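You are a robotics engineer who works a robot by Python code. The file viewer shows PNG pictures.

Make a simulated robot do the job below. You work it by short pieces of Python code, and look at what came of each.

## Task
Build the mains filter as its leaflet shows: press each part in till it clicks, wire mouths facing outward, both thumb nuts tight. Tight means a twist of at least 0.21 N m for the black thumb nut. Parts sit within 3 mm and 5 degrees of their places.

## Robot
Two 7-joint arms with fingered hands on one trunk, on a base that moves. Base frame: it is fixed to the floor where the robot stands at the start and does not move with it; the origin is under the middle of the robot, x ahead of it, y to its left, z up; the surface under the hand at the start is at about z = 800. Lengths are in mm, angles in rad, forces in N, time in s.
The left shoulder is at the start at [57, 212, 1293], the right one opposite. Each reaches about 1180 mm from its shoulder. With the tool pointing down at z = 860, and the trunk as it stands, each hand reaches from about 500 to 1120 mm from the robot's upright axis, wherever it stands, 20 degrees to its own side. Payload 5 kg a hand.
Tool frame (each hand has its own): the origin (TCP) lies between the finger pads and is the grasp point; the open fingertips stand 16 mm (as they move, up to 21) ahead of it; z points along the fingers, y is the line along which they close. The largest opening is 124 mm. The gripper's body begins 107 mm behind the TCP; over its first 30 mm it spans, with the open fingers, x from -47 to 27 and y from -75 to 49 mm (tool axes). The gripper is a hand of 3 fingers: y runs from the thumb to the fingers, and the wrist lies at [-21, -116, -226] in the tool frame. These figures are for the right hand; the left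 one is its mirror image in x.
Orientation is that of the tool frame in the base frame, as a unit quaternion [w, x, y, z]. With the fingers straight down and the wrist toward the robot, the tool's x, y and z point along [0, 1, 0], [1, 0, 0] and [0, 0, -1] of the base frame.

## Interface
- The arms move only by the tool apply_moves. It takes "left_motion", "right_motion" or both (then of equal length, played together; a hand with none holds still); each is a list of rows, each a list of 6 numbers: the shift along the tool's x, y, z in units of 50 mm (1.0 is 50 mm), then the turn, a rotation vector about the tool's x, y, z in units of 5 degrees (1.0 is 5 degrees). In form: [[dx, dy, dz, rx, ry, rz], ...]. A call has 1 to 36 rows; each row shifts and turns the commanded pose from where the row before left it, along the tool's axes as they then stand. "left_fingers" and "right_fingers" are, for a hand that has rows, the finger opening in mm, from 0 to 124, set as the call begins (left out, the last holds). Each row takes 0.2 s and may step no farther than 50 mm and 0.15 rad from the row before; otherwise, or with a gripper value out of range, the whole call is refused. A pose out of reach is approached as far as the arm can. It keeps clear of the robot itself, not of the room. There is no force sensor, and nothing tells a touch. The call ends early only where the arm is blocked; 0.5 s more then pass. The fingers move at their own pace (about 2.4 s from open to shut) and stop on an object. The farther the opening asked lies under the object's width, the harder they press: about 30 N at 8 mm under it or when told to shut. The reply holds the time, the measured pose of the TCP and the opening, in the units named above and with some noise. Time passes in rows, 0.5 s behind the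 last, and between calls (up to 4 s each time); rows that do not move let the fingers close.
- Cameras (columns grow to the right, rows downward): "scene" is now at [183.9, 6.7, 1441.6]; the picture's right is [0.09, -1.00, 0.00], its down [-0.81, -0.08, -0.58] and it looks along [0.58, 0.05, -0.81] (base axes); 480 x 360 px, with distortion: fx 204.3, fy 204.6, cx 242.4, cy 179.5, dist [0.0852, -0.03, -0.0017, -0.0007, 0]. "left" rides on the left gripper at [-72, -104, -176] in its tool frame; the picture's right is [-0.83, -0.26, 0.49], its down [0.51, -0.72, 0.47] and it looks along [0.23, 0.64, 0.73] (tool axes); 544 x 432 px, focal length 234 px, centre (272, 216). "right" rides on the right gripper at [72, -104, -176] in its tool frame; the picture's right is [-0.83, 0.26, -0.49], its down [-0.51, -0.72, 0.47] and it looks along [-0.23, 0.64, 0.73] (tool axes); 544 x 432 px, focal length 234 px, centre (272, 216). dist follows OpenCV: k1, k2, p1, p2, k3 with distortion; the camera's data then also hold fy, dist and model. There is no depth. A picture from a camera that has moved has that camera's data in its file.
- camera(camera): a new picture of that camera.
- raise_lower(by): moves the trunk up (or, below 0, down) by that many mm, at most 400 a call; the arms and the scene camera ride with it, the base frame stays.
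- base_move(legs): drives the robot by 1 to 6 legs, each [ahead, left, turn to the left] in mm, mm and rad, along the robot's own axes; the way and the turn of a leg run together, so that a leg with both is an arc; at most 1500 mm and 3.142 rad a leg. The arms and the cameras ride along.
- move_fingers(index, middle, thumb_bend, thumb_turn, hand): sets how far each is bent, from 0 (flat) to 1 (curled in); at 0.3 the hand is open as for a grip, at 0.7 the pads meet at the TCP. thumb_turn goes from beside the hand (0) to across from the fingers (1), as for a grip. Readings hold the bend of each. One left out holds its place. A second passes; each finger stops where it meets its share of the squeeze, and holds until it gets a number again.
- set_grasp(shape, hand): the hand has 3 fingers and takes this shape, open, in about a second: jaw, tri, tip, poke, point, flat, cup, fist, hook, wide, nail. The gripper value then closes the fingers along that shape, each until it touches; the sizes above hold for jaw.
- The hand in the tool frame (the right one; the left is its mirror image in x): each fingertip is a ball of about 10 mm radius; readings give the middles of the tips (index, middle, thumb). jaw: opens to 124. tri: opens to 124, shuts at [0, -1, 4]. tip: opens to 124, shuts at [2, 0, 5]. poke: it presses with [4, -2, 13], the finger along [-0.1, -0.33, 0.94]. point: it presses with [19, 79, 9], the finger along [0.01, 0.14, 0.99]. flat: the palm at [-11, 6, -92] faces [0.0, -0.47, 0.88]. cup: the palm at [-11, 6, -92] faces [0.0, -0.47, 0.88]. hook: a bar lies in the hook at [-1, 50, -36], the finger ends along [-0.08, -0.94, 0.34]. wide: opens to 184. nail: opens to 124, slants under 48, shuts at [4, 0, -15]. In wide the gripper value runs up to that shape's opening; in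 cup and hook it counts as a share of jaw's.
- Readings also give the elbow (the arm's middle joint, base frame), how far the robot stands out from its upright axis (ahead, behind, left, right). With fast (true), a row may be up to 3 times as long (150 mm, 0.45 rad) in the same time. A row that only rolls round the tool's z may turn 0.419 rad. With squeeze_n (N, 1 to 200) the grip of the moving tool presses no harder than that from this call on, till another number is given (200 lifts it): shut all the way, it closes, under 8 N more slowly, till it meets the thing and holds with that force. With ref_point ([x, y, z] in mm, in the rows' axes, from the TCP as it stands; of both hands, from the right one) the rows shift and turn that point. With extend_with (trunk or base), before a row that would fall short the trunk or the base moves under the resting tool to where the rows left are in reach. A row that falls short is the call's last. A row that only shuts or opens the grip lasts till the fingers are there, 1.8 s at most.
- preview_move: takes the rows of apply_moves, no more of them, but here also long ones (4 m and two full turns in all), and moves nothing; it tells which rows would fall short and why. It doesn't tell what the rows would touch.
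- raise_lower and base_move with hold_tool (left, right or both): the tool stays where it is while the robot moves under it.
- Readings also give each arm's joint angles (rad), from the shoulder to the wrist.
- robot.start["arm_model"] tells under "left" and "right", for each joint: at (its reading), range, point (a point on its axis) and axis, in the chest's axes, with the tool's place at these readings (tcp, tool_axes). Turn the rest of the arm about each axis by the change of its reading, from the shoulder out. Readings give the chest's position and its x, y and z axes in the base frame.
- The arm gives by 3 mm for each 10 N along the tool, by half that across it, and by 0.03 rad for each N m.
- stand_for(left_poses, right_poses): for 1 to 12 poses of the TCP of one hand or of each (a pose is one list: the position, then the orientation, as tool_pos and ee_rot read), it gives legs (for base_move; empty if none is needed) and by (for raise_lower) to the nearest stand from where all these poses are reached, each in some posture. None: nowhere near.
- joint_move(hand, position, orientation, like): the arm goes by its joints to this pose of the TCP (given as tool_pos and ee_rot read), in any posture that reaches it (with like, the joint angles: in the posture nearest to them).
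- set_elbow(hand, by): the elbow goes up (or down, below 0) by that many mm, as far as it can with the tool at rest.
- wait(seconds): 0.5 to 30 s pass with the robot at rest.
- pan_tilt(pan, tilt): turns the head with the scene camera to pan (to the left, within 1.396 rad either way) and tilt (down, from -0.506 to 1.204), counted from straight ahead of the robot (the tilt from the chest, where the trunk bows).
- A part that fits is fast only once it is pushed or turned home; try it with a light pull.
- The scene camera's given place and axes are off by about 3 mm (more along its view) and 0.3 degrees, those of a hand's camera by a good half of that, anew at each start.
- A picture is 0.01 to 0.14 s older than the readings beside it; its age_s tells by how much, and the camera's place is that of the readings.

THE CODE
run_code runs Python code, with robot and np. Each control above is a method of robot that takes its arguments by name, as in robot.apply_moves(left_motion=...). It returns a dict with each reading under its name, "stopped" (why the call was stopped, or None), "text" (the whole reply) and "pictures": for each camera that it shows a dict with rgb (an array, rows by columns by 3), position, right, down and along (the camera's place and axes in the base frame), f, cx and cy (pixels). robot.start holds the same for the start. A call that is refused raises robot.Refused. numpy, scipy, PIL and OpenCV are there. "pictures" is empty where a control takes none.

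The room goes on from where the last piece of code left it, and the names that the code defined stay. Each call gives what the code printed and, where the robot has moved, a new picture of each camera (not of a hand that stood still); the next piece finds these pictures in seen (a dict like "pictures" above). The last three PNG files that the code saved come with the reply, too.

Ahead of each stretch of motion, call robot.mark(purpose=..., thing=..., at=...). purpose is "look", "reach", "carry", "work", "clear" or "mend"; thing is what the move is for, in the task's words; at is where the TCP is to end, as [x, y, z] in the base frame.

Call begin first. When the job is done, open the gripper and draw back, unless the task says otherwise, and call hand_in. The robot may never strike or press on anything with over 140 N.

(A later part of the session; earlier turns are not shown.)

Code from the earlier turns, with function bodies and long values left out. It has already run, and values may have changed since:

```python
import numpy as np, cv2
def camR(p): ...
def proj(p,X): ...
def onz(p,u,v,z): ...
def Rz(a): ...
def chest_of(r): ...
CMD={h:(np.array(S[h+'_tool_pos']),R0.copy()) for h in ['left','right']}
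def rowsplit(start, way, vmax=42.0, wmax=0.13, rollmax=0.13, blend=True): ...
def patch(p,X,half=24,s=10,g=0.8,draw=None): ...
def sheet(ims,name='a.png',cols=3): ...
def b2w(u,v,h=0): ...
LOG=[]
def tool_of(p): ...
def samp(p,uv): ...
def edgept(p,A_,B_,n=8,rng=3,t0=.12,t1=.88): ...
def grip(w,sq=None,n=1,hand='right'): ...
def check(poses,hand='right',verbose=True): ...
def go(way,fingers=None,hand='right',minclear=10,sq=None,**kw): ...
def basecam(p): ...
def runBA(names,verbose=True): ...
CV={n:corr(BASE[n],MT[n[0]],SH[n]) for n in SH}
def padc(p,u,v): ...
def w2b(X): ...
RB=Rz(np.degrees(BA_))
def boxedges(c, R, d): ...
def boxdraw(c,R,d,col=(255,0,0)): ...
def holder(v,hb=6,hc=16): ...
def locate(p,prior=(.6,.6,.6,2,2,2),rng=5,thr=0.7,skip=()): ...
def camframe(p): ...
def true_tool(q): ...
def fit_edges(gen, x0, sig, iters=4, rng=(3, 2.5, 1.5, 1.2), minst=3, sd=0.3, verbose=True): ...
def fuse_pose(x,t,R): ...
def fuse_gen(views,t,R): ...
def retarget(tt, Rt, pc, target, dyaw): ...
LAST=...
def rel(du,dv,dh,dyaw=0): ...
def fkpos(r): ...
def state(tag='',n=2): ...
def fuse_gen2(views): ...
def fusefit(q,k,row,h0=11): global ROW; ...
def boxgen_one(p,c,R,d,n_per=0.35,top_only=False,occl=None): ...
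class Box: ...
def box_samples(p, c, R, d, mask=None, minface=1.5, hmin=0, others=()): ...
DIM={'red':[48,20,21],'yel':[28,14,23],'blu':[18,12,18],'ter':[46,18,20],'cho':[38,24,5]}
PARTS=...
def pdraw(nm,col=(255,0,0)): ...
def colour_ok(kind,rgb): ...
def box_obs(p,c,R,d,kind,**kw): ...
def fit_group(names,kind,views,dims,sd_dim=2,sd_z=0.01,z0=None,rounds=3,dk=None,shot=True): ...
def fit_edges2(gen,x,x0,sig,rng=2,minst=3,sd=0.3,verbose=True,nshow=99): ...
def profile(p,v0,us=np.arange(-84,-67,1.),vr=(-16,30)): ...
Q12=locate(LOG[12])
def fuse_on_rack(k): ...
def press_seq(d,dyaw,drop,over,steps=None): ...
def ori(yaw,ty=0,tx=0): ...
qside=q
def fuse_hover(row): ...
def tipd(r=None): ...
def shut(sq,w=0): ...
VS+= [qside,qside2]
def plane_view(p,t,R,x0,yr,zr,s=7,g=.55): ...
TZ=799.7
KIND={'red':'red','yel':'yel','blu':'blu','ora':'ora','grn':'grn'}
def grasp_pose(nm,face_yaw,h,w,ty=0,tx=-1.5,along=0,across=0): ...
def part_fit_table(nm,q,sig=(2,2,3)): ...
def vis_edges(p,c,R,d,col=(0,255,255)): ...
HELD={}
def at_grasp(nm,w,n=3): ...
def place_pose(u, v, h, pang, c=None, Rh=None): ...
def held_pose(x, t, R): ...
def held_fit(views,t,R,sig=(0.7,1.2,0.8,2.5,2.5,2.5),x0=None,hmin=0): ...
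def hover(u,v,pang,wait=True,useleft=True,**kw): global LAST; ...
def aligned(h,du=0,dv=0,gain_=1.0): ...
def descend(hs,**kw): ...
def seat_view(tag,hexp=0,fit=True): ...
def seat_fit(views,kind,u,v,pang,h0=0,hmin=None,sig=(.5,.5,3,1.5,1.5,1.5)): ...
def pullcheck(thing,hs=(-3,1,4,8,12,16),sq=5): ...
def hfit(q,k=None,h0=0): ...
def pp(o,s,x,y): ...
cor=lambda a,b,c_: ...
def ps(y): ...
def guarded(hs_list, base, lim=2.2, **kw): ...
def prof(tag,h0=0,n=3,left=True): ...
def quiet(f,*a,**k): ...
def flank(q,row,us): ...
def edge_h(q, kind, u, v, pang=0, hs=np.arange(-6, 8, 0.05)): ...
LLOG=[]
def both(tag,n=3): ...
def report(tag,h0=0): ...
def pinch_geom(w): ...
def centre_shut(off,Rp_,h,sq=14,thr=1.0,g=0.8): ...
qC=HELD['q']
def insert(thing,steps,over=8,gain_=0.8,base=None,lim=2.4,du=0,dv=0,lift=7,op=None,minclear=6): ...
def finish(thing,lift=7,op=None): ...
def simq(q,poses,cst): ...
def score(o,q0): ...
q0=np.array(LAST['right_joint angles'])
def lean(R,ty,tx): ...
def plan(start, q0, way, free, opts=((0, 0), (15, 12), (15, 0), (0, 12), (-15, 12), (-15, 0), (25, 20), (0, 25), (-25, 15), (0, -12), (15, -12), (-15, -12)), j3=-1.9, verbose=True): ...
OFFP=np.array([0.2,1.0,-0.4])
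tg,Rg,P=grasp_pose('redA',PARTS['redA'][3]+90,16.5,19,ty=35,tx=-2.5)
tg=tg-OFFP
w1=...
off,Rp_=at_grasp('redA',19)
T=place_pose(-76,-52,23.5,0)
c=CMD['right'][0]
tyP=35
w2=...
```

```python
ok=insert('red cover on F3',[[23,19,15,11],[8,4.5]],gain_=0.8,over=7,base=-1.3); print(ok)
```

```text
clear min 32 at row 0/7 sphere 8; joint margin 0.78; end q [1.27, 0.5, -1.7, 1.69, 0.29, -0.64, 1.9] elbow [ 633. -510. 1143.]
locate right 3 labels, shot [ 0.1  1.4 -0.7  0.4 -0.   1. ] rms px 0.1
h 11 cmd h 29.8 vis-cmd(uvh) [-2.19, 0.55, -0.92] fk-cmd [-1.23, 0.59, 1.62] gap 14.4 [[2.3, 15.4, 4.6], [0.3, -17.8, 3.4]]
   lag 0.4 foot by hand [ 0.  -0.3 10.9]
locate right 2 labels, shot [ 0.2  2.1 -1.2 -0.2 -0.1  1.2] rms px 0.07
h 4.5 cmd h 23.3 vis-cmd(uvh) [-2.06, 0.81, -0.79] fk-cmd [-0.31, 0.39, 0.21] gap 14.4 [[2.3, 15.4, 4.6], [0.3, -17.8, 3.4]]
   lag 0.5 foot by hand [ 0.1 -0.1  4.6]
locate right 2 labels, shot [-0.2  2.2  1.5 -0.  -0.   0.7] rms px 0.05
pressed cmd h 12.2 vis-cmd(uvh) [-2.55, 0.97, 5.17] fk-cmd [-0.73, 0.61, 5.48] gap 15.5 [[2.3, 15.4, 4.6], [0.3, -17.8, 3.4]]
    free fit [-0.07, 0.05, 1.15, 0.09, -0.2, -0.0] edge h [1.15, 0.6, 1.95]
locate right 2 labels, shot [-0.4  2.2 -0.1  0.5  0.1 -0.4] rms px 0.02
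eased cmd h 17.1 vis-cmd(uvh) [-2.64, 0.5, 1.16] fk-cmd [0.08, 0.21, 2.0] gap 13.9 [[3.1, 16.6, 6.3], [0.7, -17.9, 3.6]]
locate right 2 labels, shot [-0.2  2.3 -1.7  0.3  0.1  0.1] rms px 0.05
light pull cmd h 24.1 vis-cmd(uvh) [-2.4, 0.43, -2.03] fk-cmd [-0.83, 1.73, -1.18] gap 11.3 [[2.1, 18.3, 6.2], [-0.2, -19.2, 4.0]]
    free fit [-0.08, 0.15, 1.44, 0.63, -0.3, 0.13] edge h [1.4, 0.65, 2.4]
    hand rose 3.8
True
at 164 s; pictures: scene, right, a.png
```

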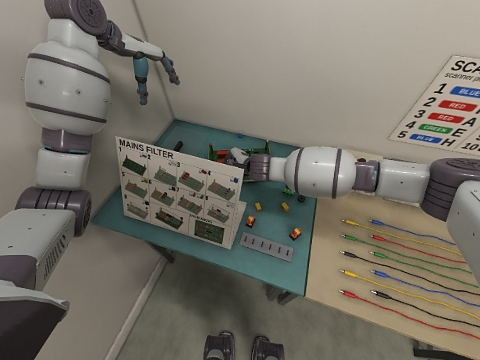

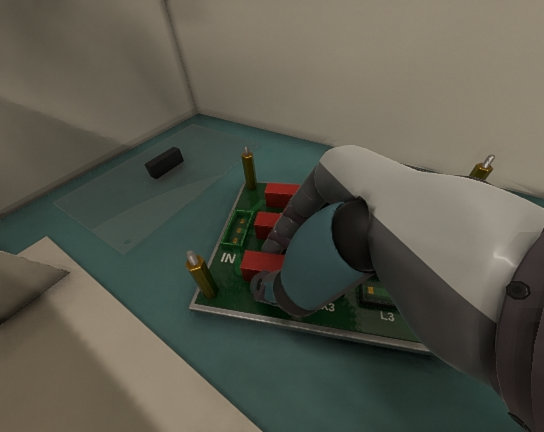

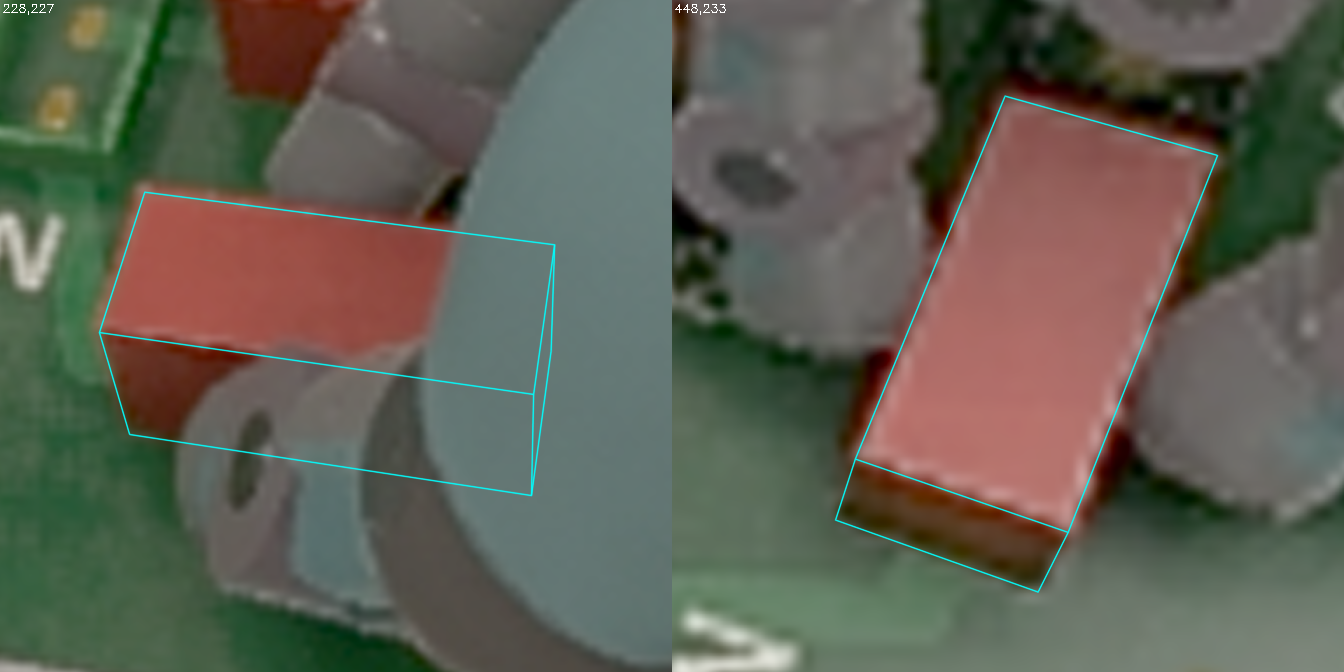

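```python
DIM['blu']=[18,11,18]
PARTS.update(bluA=['blu',1013,86,90],bluB=['blu',993,-235,30],bluC=['blu',786,-196,-35])
for n in ['redA','redB','redC']: PARTS[n][0]='done'
def bestviews(X,views,n=4):
    o=[]
    for i,p in enumerate(views):
        c=camR(p)@(np.array(X)-p['position']); uv=proj(p,X)[0]
        if c[2]>50 and 5<uv[0]<539 and 5<uv[1]<427: o.append((c[2],i))
    return [i for _,i in sorted(o)][:n]
VS+=[quiet(locate,LOG[26]),quiet(locate,LOG[4]),Q12,LLOG[-1][2]]
ims=[]
for n in ['bluA','bluB','bluC']:
    X=np.array([*PARTS[n][1:3],809]); vi=[i for i in bestviews(X,VS,30) if colour_ok('blu',samp(VS[i],proj(VS[i],X)[None])[0])[0]][:5]; print(n,vi)
    ims+=[patch(VS[i],X,14,10,.6,vis_edges(VS[i],np.array([*PARTS[n][1:3],TZ]),Rz(PARTS[n][3]),DIM['blu'])) for i in vi]+[np.zeros((280,280,3),np.uint8)]*(5-len(vi))
sheet(ims,cols=5)
```

```text
bluA [14, 15, 6, 12, 13]
bluB [6, 7, 10, 9, 19]
bluC [14, 2, 3, 0, 1]
at 164 s; pictures: a.png
```

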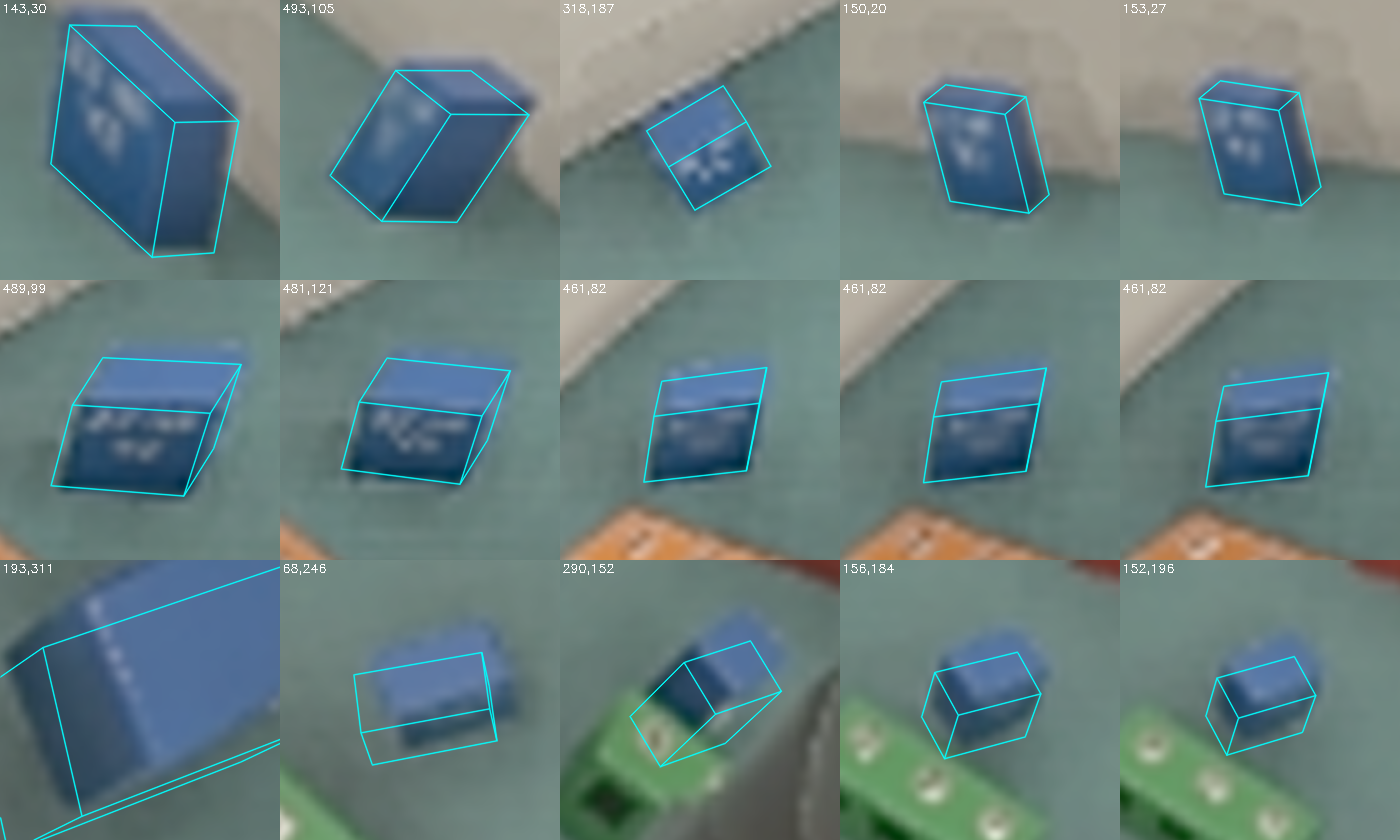

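```python
PARTS.update(bluA=['blu',1013.5,86,90],bluB=['blu',994,-236.5,28],bluC=['blu',791,-195.5,-25]); DIM['blu']=[18,11,20]
print(fit_group(['bluA','bluB','bluC'],'blu',VS,DIM['blu'],rounds=4))
DIM['grn']=[46,16,22]; DIM['ora']=[46,16,22]
PARTS.update(grn=['grn',754,-200,-94],ora=['ora',958,-187,-4])
ims=[]
for n in ['bluA','bluB','bluC','grn','ora']:
    k_=PARTS[n][0]; X=np.array([*PARTS[n][1:3],809]); vi=[i for i in bestviews(X,VS,30) if colour_ok(k_,samp(VS[i],proj(VS[i],X)[None])[0])[0]][:5]; print(n,vi)
    hf=20 if k_=='blu' else 35
    ims+=[patch(VS[i],X,hf,140//hf,.6,vis_edges(VS[i],np.array([*PARTS[n][1:3],TZ]),Rz(PARTS[n][3]),DIM[k_])) for i in vi]+[np.zeros((280,280,3),np.uint8)]*(5-len(vi))
sheet(ims,cols=5)
# back wall: its foot line
for p in (CV['l0'],CV['l5'],qC,qside):
    o=[]
    for y in (200,140,40,-20,-130,-280):
        uv,s=edgept(p,[1032,y-15,TZ],[1032,y+15,TZ],5,rng=6)
        if 3<uv[:,0].min() and uv[:,0].max()<540 and uv[:,1].min()>3: o.append((y,round(np.median([onz(p,*a,TZ)[0] for a in uv]),1)))
    print(o)
```

```text
fit [17.41, 12.24, 20.33, 799.7, 1012.84, 86.89, 89.37, 992.47, -235.78, 31.19, 790.27, -195.19, -25.52] 
   sd [0.09, 0.09, 0.1, 0.01, 0.25, 0.21, 0.76, 0.22, 0.2, 0.75, 0.1, 0.15, 0.51] n 644 med px 0.14
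[ 17.4  12.2  20.3 799.7]
bluA [14, 15, 6, 12, 13]
bluB [11, 17, 6, 7, 10]
bluC [14, 12, 13, 4, 2]
grn [14, 5, 2, 0, 1]
ora [11, 17, 6, 7, 12]
[(200, np.float64(1038.0)), (140, np.float64(1037.4)), (40, np.float64(1036.4)), (-20, np.float64(1035.6)), (-130, np.float64(1034.4)), (-280, np.float64(1033.0))]
[(200, np.float64(1038.3)), (140, np.float64(1037.6)), (40, np.float64(1036.6)), (-20, np.float64(1035.9)), (-130, np.float64(1034.6)), (-280, np.float64(1032.9))]
[(140, np.float64(1036.5)), (40, np.float64(1035.7)), (-20, np.float64(1035.2)), (-130, np.float64(1034.1)), (-280, np.float64(1029.2))]
[(200, np.float64(1033.7)), (140, np.float64(1033.5)), (40, np.float64(1033.0)), (-20, np.float64(1031.5)), (-130, np.float64(1031.6)), (-280, np.float64(1029.5))]
at 164 s; pictures: a.png
```

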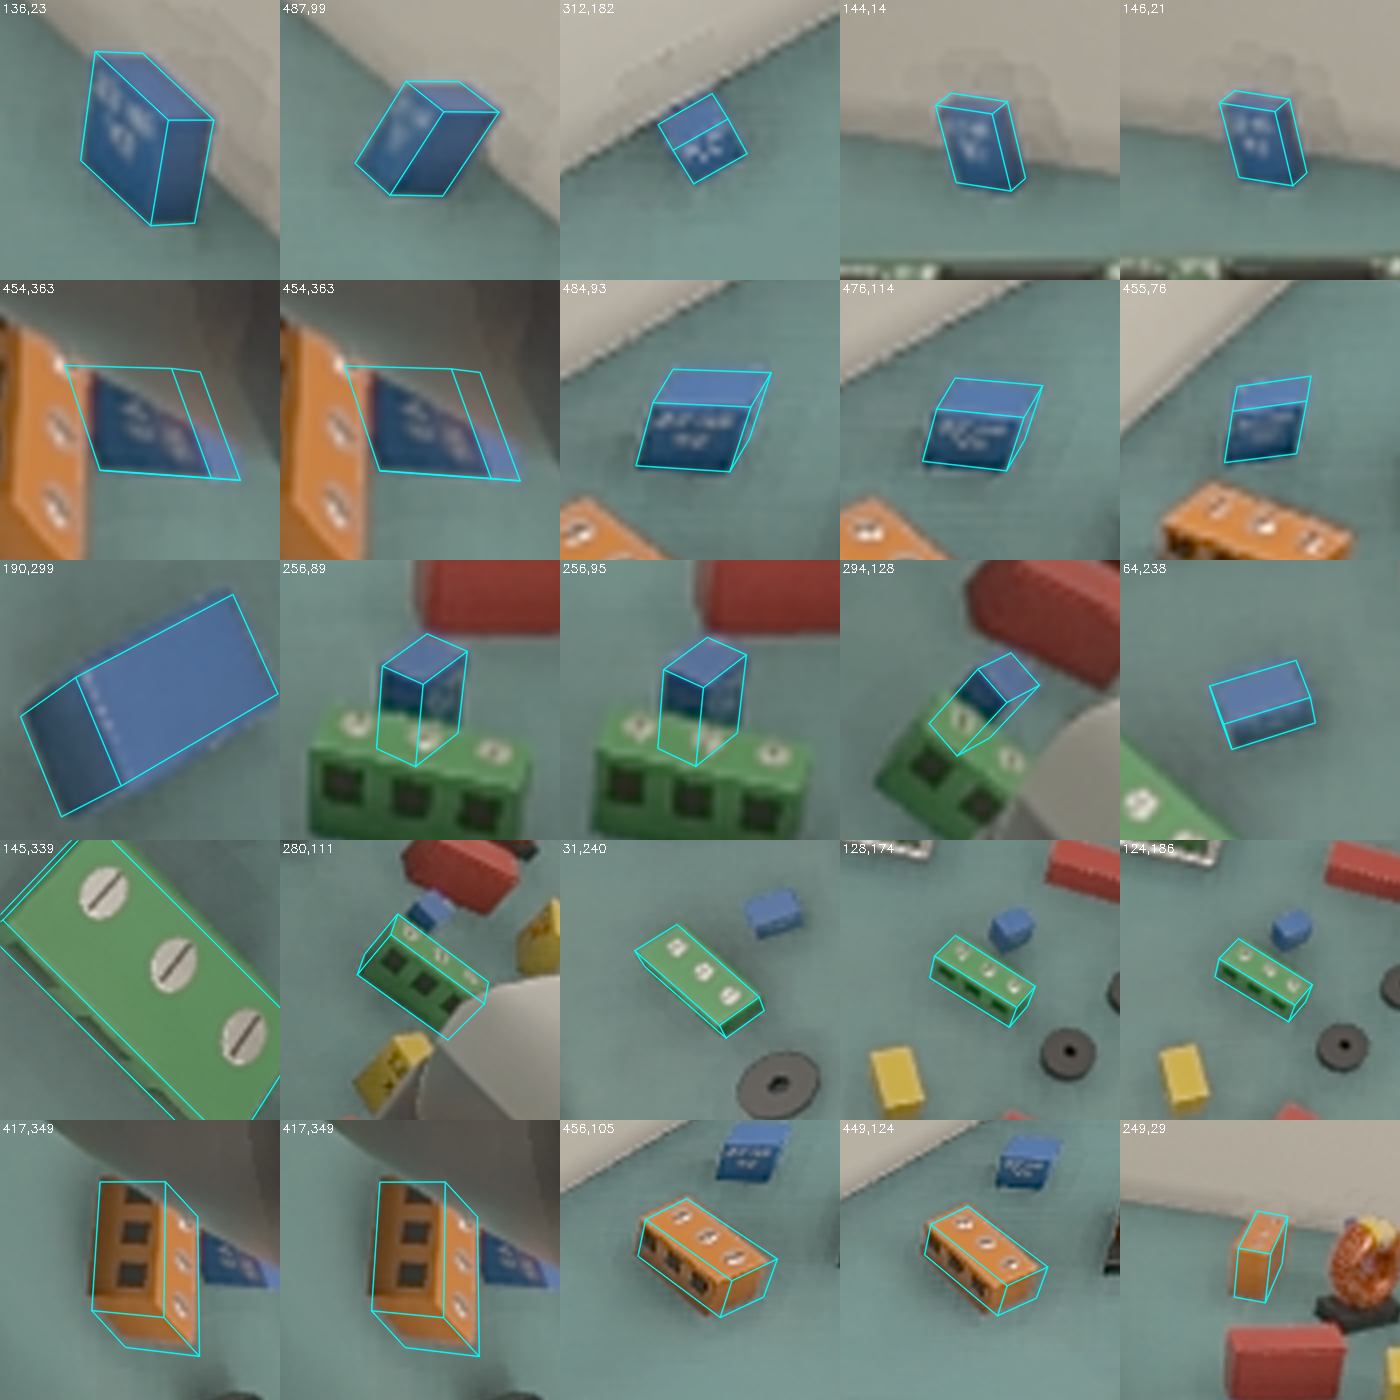

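```python
DIM['blu']=[17.3,12.2,20.3]
print(fit_group(['grn'],'grn',VS,DIM['grn'],rounds=4)); PARTS['ora'][1:3]=[957,-185]; print(fit_group(['ora'],'ora',VS,DIM['ora'],rounds=4))
def sockdraw(u,v,d,H,wall=2.0,cl=.4):
    return [(b2w(u,v,H)+np.array([[a*(d[0]/2+e),b*(d[1]/2+e),0] for a,b in ((-1,-1),(1,-1),(1,1),(-1,1),(-1,-1))])@RB.T,c) for e,c in ((cl,(255,255,0)),(cl+wall,(0,255,255)))]+[(b2w(u,v,0)+np.array([[a*(d[0]/2+cl+wall),b*(d[1]/2+cl+wall),0] for a,b in ((-1,1),(-1,-1),(1,-1),(1,1))])@RB.T,(255,0,0))]
ims=[]
for dr in (False,True):
    for p,(u,v),d_,hf in [(qC,(79,-52),(17,12),29),(Q12,(-24,0),(27,15),29),(qC,(124,0),(16,45),29)]:
        ims.append(patch(p,b2w(u,v,4),hf,8,.45,sockdraw(u,v,d_,7) if dr else None))
for p,(u,v),d_,hf in [(qside,(79,-52),(17,12),14.5),(qside,(28,-52),(38,24),29),(Q12,(28,0),(38,24),29)]:
    ims.append(patch(p,b2w(u,v,4),int(hf),8 if hf>20 else 16,.45,sockdraw(u,v,d_,7)))
ims=[cv2.resize(a,(464,464)) for a in ims]; sheet(ims)
```

```text
fit [44.95, 17.27, 20.97, 799.7, 754.6, -200.15, -94.49] 
   sd [0.11, 0.1, 0.12, 0.01, 0.25, 0.22, 0.17] n 277 med px 0.15
[ 44.9  17.3  21.  799.7]
fit [45.53, 17.74, 21.05, 799.7, 960.26, -186.29, -7.34] 
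   sd [0.19, 0.08, 0.08, 0.01, 0.22, 0.19, 0.14] n 616 med px 0.14
[ 45.5  17.7  21.  799.7]
at 164 s; pictures: a.png
```

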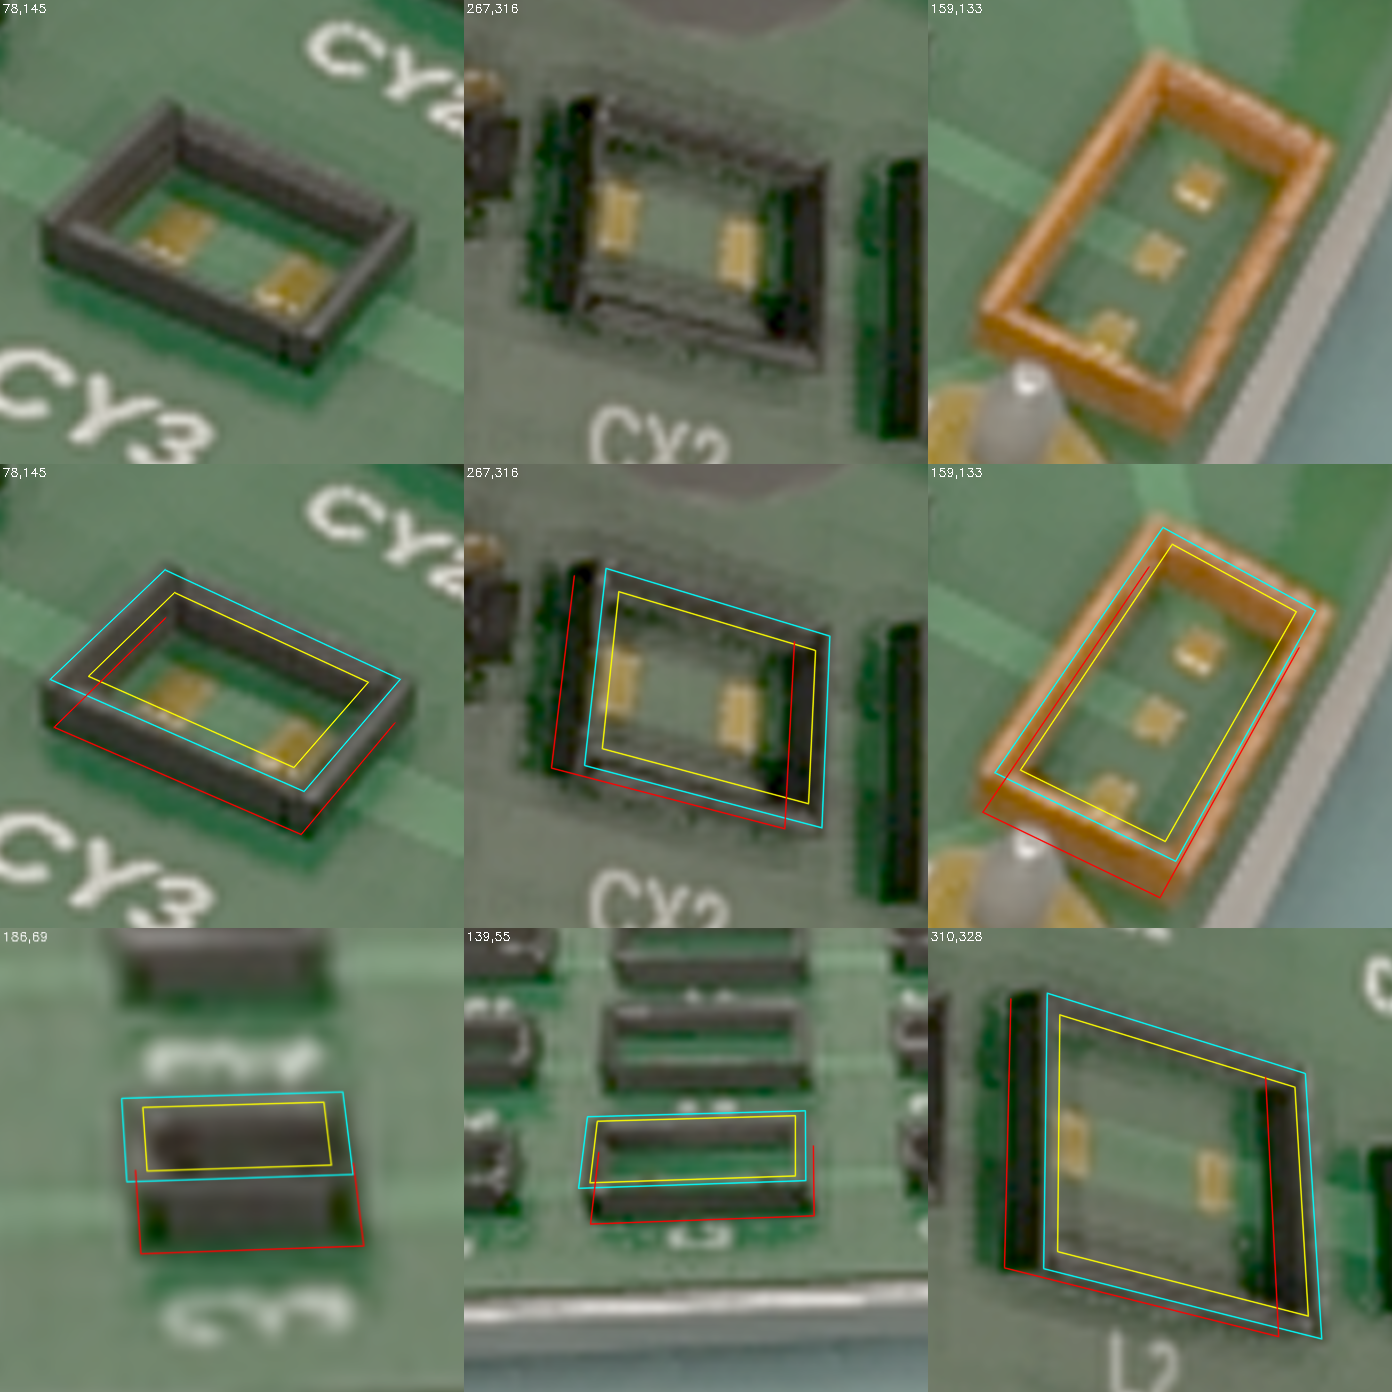

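```python
DIM['grn']=[45.1,17.3,21]; DIM['ora']=[45.3,17.4,21]
def qnow(): return np.array(LAST['right_joint angles'])
def down(tg,Rg,top=28): return [(tg+[0,0,top],Rg),(tg+[0,0,12],Rg),(tg+[0,0,4],Rg),(tg,Rg)]
r=grip(25)
tg,Rg,P=grasp_pose('bluC',PARTS['bluC'][3]+90,15.5,12,ty=0,tx=-2.5); tg=tg-OFFP; c,Rc=CMD['right']
w1,q1=plan(CMD['right'],qnow(),[(c+[1,0,26],Rc),(c+[18,-30,62],ori(20,30)),((800,-130,905),ori(45,14)),(tg+[2,8,62],Rg)]+down(tg,Rg),{2:1,3:.5})
robot.mark(purpose='reach',thing='first blue capacitor',at=tg.tolist())
r=go(w1,fingers=21,sq=12)
off,Rp_=at_grasp('bluC',12)
```

```text
lean (0, 0) clear 55 margin 0.27 maxstep 0.17 min|j6| 0.32 [1.72, 0.8, -2.24, 1.83, 0.6, -0.32, 0.94] ok True
clear min 31 at row 0/12 sphere 8; joint margin 0.27; end q [1.72, 0.8, -2.24, 1.83, 0.6, -0.32, 0.94] elbow [ 632. -640. 1319.]
t=168.6 stopped=None
 right pos [792.1, -196.8, 820.3] gap 20.9 shape tip tips [[1.6, 19.6, 5.0], [-12.8, -4.1, -57.4], [0.6, -21.1, 4.4]]
   q [1.705, 0.813, -2.208, 1.836, 0.621, -0.332, 0.901] elbow [629.0, -647.4, 1313.8]
   err ([0.52, -0.4, 0.67], [-0.17, -0.19, 0.06]) clear 83 chest [158.2, -192.3, 1363.9]
locate right 12 labels, shot [0.1 0.6 0.  1.  0.2 1.4] rms px 0.1
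fit [790.19, -195.14, -26.26] 
   sd [0.11, 0.11, 0.81] n 38 med px 0.19
pinch middle in the part frame [ 0.  -1.2 15.9] true-cmd [-0.4 -0.   0. ] tips 40.7
at 169 s; pictures: scene, right, a.png
```

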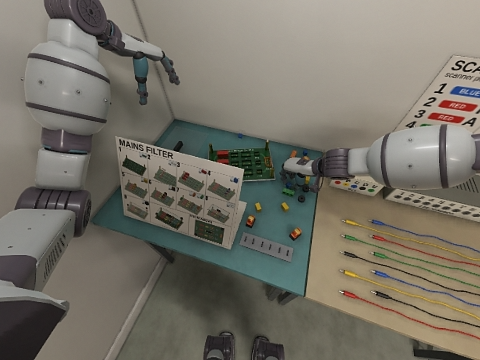

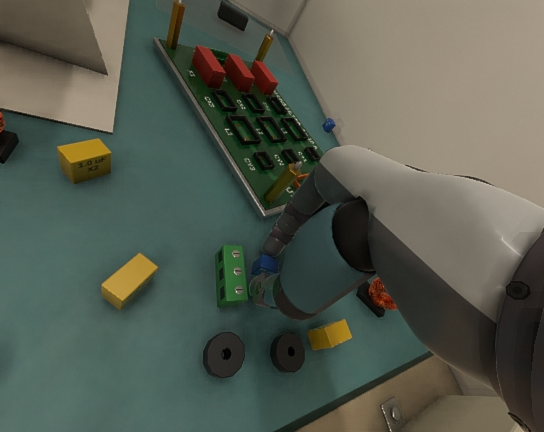

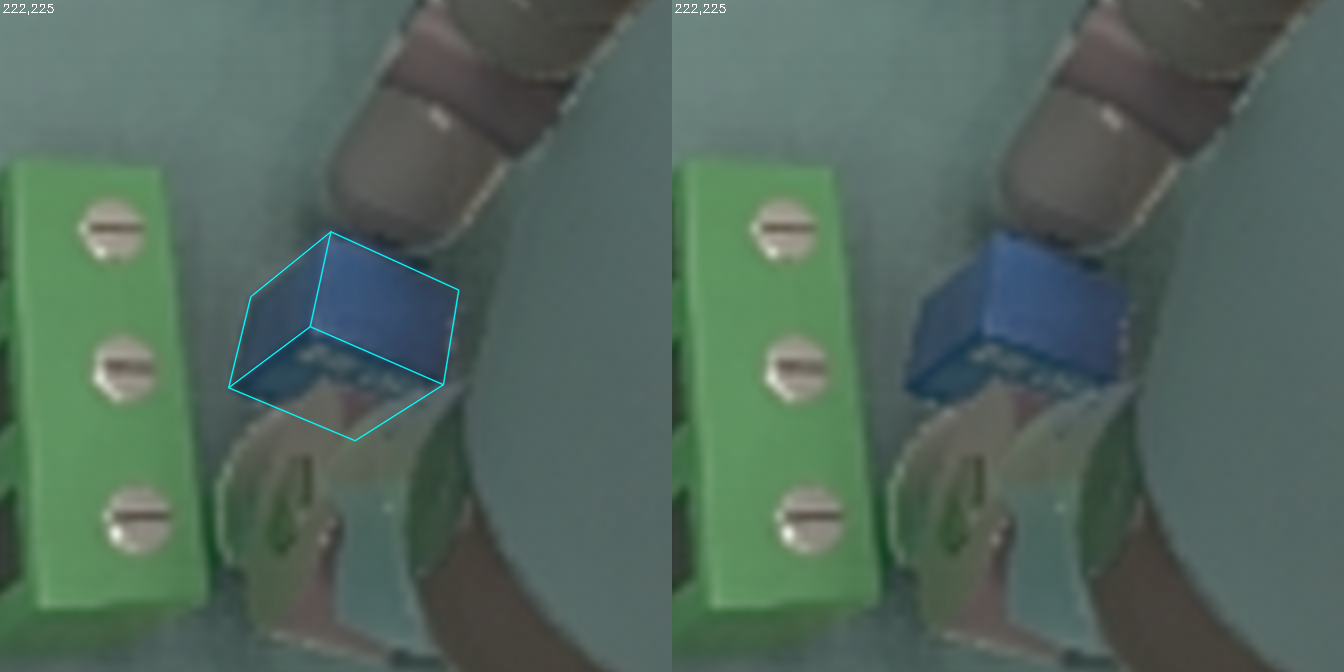

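```python
VS.append(HELD['q']); qBC=HELD['q']
def carry(thing,u,v,pang,h,mids,free,up=((0,0,30),(0,5,80)),app=((0,-2,45),(0,0,14),(0,0,5)),mintip=22,**kw):
    T=place_pose(u,v,h,pang); c,Rg=CMD['right']
    robot.mark(purpose='carry',thing=thing,at=(T[0]-[0,0,h]).tolist())
    way=[(c+a,Rg) for a in up]+mids+[(T[0]+a,T[1]) for a in app]+[T]
    w,q_=plan(CMD['right'],qnow(),way,free,**kw)
    if tipd()<mintip: raise RuntimeError('nothing held')
    go(w); return hover(u,v,pang)
r=centre_shut(off,Rp_,15.7,sq=12,thr=1.2)
OFFB=RB@np.array([-2.0,0.8,-0.9])
q,k=carry('blue capacitor to CY3',79,-52,0,11.5,[((805,-125,910),ori(40))],{2:1},app=((0,-2,58),(0,0,14),(0,0,5)))
```

```text
shut [27.7 27.7] gap 11.1 [[3.2, 12.3, 5.6], [-0.1, -15.0, 2.4]] t 170.5
lean (0, 0) clear 45 margin 0.29 maxstep 0.14 min|j6| 0.33 [1.58, 0.53, -1.97, 1.8, 0.49, -1.08, 1.67] ok True
clear min 45 at row 7/11 sphere 13; joint margin 0.29; end q [1.58, 0.53, -1.97, 1.8, 0.49, -1.08, 1.67] elbow [ 675. -518. 1260.]
t=173.2 stopped=None
 right pos [818.4, -64.3, 846.0] gap 11.5 shape tip tips [[3.2, 12.3, 5.6], [-11.7, -3.3, -70.6], [-0.1, -15.0, 2.4]]
   q [1.583, 0.525, -1.974, 1.798, 0.494, -1.068, 1.67] elbow [675.1, -514.6, 1261.2]
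   err ([-0.28, 1.55, 0.62], [-0.01, 0.1, 0.24]) clear 46 chest [158.2, -192.4, 1364.1]
locate right 13 labels, shot [0.4 1.6 0.1 1.5 0.7 2.2] rms px 0.08
 cmd h 32.4 vis-cmd(uvh) [-2.26, 0.63, -0.1] fk-cmd [-1.17, 2.2, 1.49] gap 11.5 [[3.2, 12.3, 5.6], [-0.1, -15.0, 2.4]]
locate left 16 labels, shot [ 0.  -0.7  0.1 -2.4 -0.2 -0.4] rms px 0.05
fit [-0.12, 0.06, 0.86, -1.2, -0.29, 3.06] 
   sd [0.17, 0.17, 0.31, 1.09, 0.65, 0.83] n 46 med px 0.23
foot [-0.42, -0.45, 13.15] tilt u,v,yaw [-1.19, -0.09, 3.32]
at 174 s; pictures: scene, right, a.png
```

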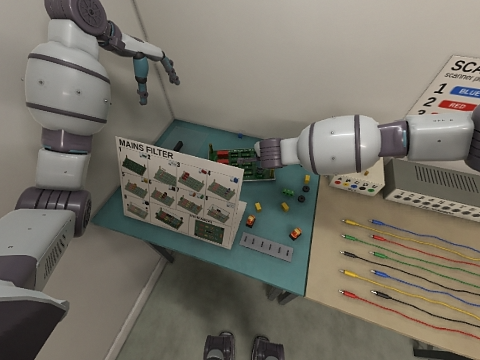

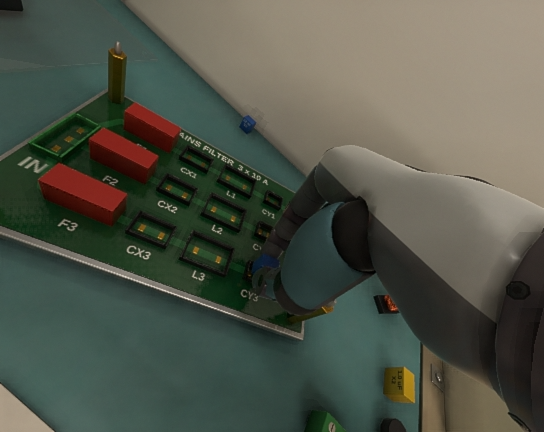

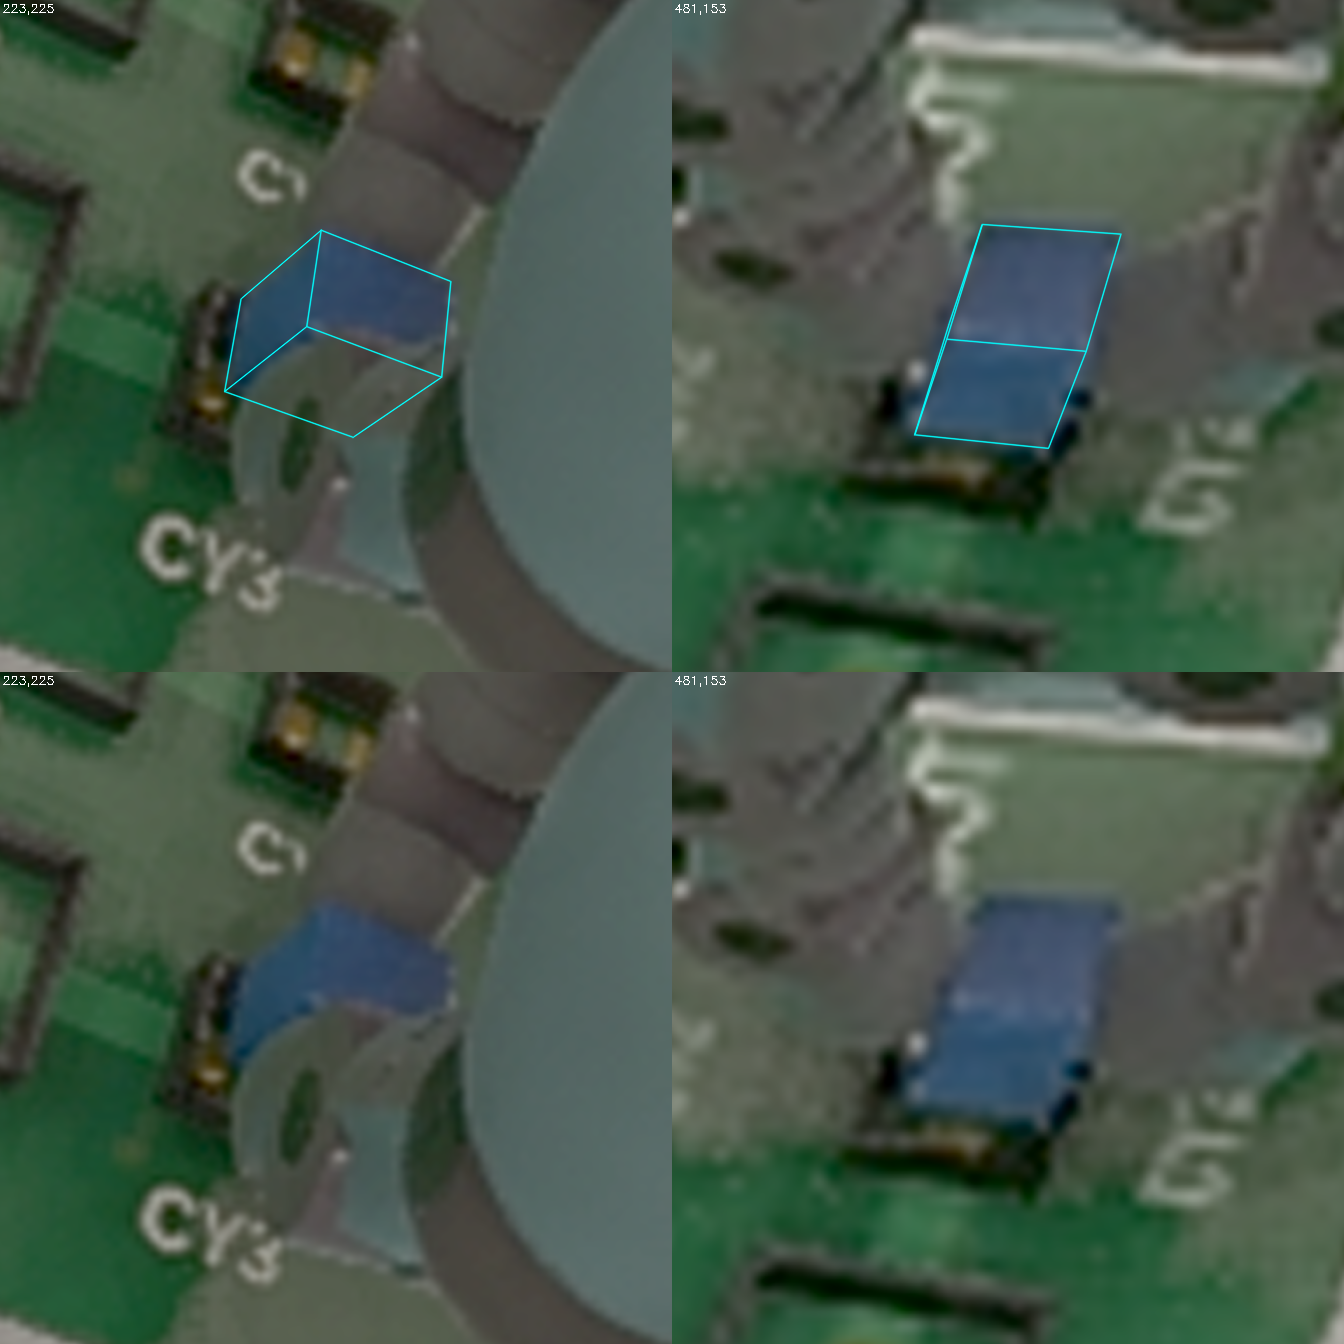

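```python
import inspect
ok=insert('blue capacitor in CY3',[[10,7,3.5]],over=7,gain_=0.8,base=-0.8,lift=6); print(ok)
```

```text
clear min 39 at row 0/4 sphere 8; joint margin 0.59; end q [1.54, 0.51, -1.97, 1.78, 0.44, -1.1, 1.73] elbow [ 673. -511. 1246.]
locate right 12 labels, shot [-0.1  1.3  0.7  1.7  0.3  0.1] rms px 0.07
h 3.5 cmd h 22.7 vis-cmd(uvh) [-2.48, 0.68, 1.56] fk-cmd [-1.29, 1.05, 2.4] gap 11.5 [[3.2, 12.3, 5.6], [0.2, -14.6, 2.6]]
   lag 2.4 foot by hand [-0.2  0.1  5.2]
locate right 11 labels, shot [-0.2  1.9  2.4  3.6 -1.2 -1.1] rms px 0.07
pressed cmd h 12.9 vis-cmd(uvh) [-2.67, 0.42, 4.9] fk-cmd [-1.73, -0.41, 5.29] gap 10.9 [[2.6, 13.3, 4.9], [1.1, -13.9, 3.6]]
    free fit [-0.16, -0.29, 0.22, -2.04, -1.65, 0.26] edge h [0.55, 2.05, -1.65]
locate right 11 labels, shot [ 0.   1.9 -0.   2.1  0.4 -0.4] rms px 0.06
eased cmd h 17.5 vis-cmd(uvh) [-2.32, 0.55, 1.08] fk-cmd [0.17, 0.75, 1.28] gap 11.1 [[2.6, 13.3, 4.9], [1.2, -14.4, 3.4]]
locate right 11 labels, shot [-0.3  1.5 -0.3  1.   0.   0.8] rms px 0.07
light pull cmd h 23.5 vis-cmd(uvh) [-2.51, 0.27, -0.95] fk-cmd [-0.28, 1.02, 0.1] gap 10.4 [[1.7, 15.2, 5.7], [0.4, -15.7, 3.9]]
    free fit [-0.42, 0.07, 0.4, 0.65, -0.7, -0.93] edge h [0.55, 2.55, -0.8]
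    hand rose 4.0
True
at 178 s; pictures: scene, right, a.png
```

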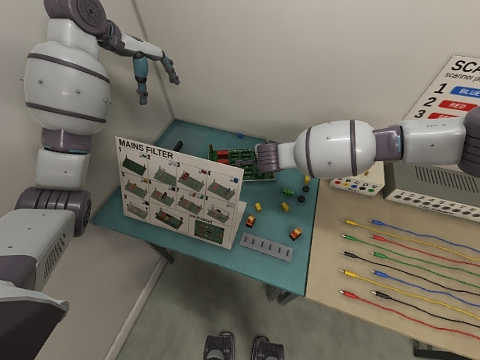

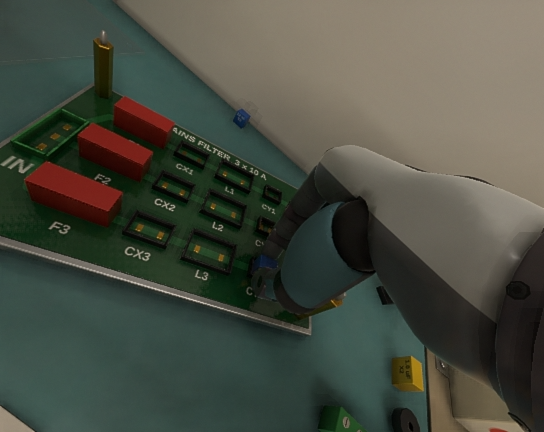

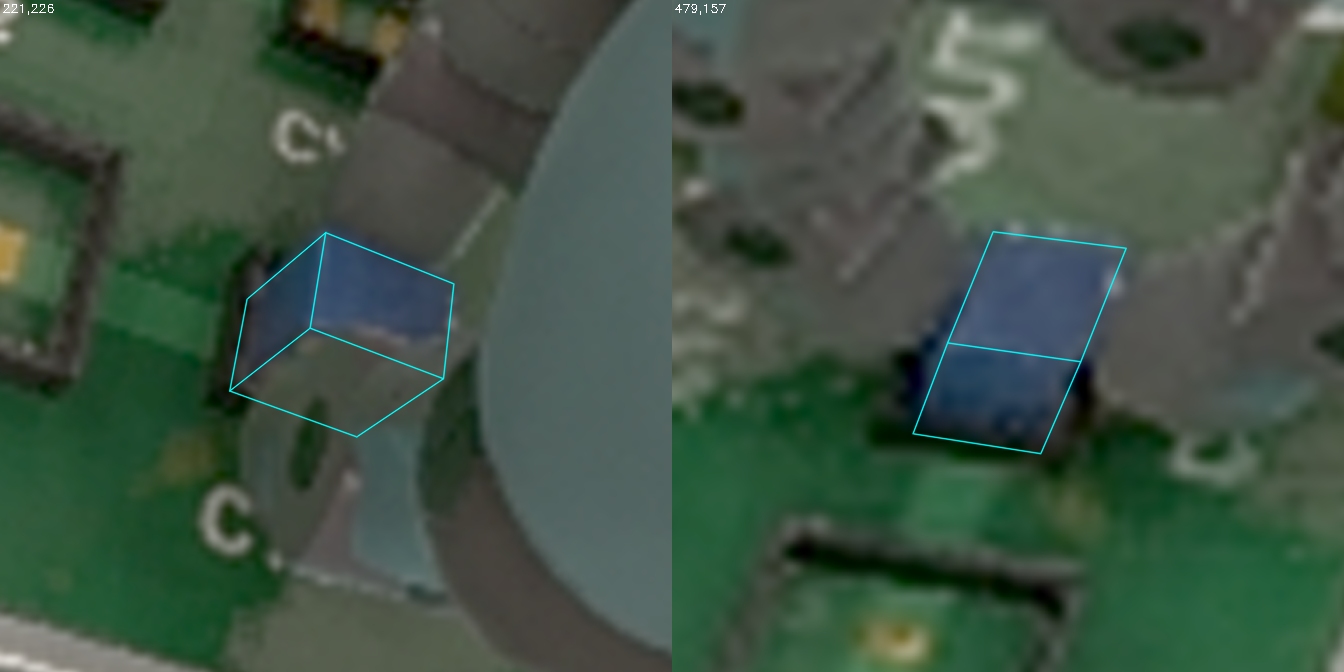

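```python
print(PARTS,DIM,KIND); print(CMD['right'][0], qnow().round(2)); print({k:v for k,v in HELD.items() if k in('c','m','R')})
```

```text
{'redA': ['done', 669.185252001097, -257.588040449444, -1.1014392502058938], 'redB': ['done', 614.8783070984331, -173.46917680872787, -24.155345477656265], 'redC': ['done', 853.3217427686335, -209.81457019895342, -70.13946315611406], 'yelA': ['yel', 649.9072084545746, -101.98182680642581, 35.354613120222126], 'yelB': ['yel', 682.3427530083393, -199.16188946093084, 44.87007816716056], 'yelC': ['yel', 840.5176631522521, -262.6338355148674, 2.7229129148735294], 'bluA': ['blu', 1012.8429142725831, 86.88558642661195, 89.3715060858158], 'bluB': ['blu', 992.4704854580287, -235.77613847403188, 31.190035537984258], 'bluC': ['blu', 790.2650240242149, -195.19471182710183, -25.51807133254485], 'grn': ['grn', 754.6044670680435, -200.14667667351353, -94.48529419734074], 'ora': ['ora', 960.2603796653232, -186.2889467073008, -7.34390615103504]} {'red': [48.7, 19.2, 23.3], 'yel': [27.4, 15.4, 25], 'blu': [17.3, 12.2, 20.3], 'ter': [46, 18, 20], 'cho': [38, 24, 5], 'grn': [45.1, 17.3, 21], 'ora': [45.3, 17.4, 21]} {'red': 'red', 'yel': 'yel', 'blu': 'blu', 'ora': 'ora', 'grn': 'grn'}
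[818.9 -66.2 836.5] [ 1.6  0.5 -2.   1.8  0.5 -1.1  1.7]
{'c': array([ 1.5, -0.4, 20. ]), 'R': array([[-1. ,  0.1,  0. ],
       [ 0.1,  1. ,  0. ],
       [ 0. ,  0. , -1. ]]), 'm': array([ 1.4, -0.8,  4. ])}
at 178 s; pictures: none, as the robot has not moved
```

```python
PARTS['bluC'][0]='done'
c,Rg0=CMD['right']
for ty in (0,8,15,20):
    tg,Rg,P=grasp_pose('bluB',-58.8,15.5,12.2,ty,-2.5); tg=tg-OFFP
    way=[(c+[0,0,14],Rg0),(c+[2,-4,60],Rg0),(np.array([905,-165,915.]),ori(-25,ty*.6,-2))]+down(tg,Rg,top=45)
    o=simq(qnow(),rowsplit(CMD['right'],way),chest_of(LAST)); print(ty,len(o),np.round(score(o,qnow()),2),o[-1][2].round(2).tolist(),all(a[3] for a in o), o[-1][0])
```

```text
0 15 [5.8 0.4 0.1 1.1] [1.47, 0.4, -1.76, 1.15, 0.87, -1.59, 2.26] True 5.837257169768918
8 15 [12.   0.4  0.1  1.1] [1.45, 0.46, -1.75, 1.27, 0.76, -1.55, 2.39] True 11.961501365184859
15 15 [17.1  0.4  0.1  1.1] [1.42, 0.51, -1.73, 1.35, 0.65, -1.51, 2.5] True 17.122772057613588
20 15 [20.6  0.4  0.1  1.1] [1.4, 0.54, -1.72, 1.4, 0.57, -1.49, 2.57] True 20.644558691480484
at 178 s; pictures: none, as the robot has not moved
```

```python
tg,Rg,P=grasp_pose('bluB',-58.8,15.5,12.2,15,-2.5); tg=tg-OFFP
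way=[(c+[0,0,6],Rg0),(c+[0,0,20],Rg0),(c+[2,-4,60],Rg0),(np.array([905,-165,915.]),ori(-25,9,-2))]+down(tg,Rg,top=45)
robot.mark(purpose='reach',thing='second blue capacitor',at=tg.tolist())
r=go(way,fingers=21,sq=12)
off,Rp_=at_grasp('bluB',12.2)
```

```text
clear min 17 at row 13/15 sphere 16; joint margin 0.44; end q [1.42, 0.51, -1.73, 1.35, 0.65, -1.51, 2.5] elbow [ 660. -510. 1202.]
t=181.2 stopped=None
 right pos [990.9, -236.6, 819.7] gap 19.7 shape tip tips [[1.6, 20.0, 5.9], [-11.9, -4.1, -57.7], [0.0, -21.1, 2.9]]
   q [1.424, 0.504, -1.74, 1.344, 0.658, -1.508, 2.492] elbow [659.4, -510.0, 1206.3]
   err ([0.52, 1.78, 0.57], [-0.01, 0.23, 0.33]) clear 17 chest [157.5, -193.5, 1363.1]
few labels []
fit [992.83, -238.54, 35.87] 
   sd [0.11, 0.13, 1.05] n 26 med px 0.2
pinch middle in the part frame [ 1.7  1.5 16.7] true-cmd [1.1 0.4 0.8] tips 41.2
at 181 s; pictures: scene, right, a.png
```

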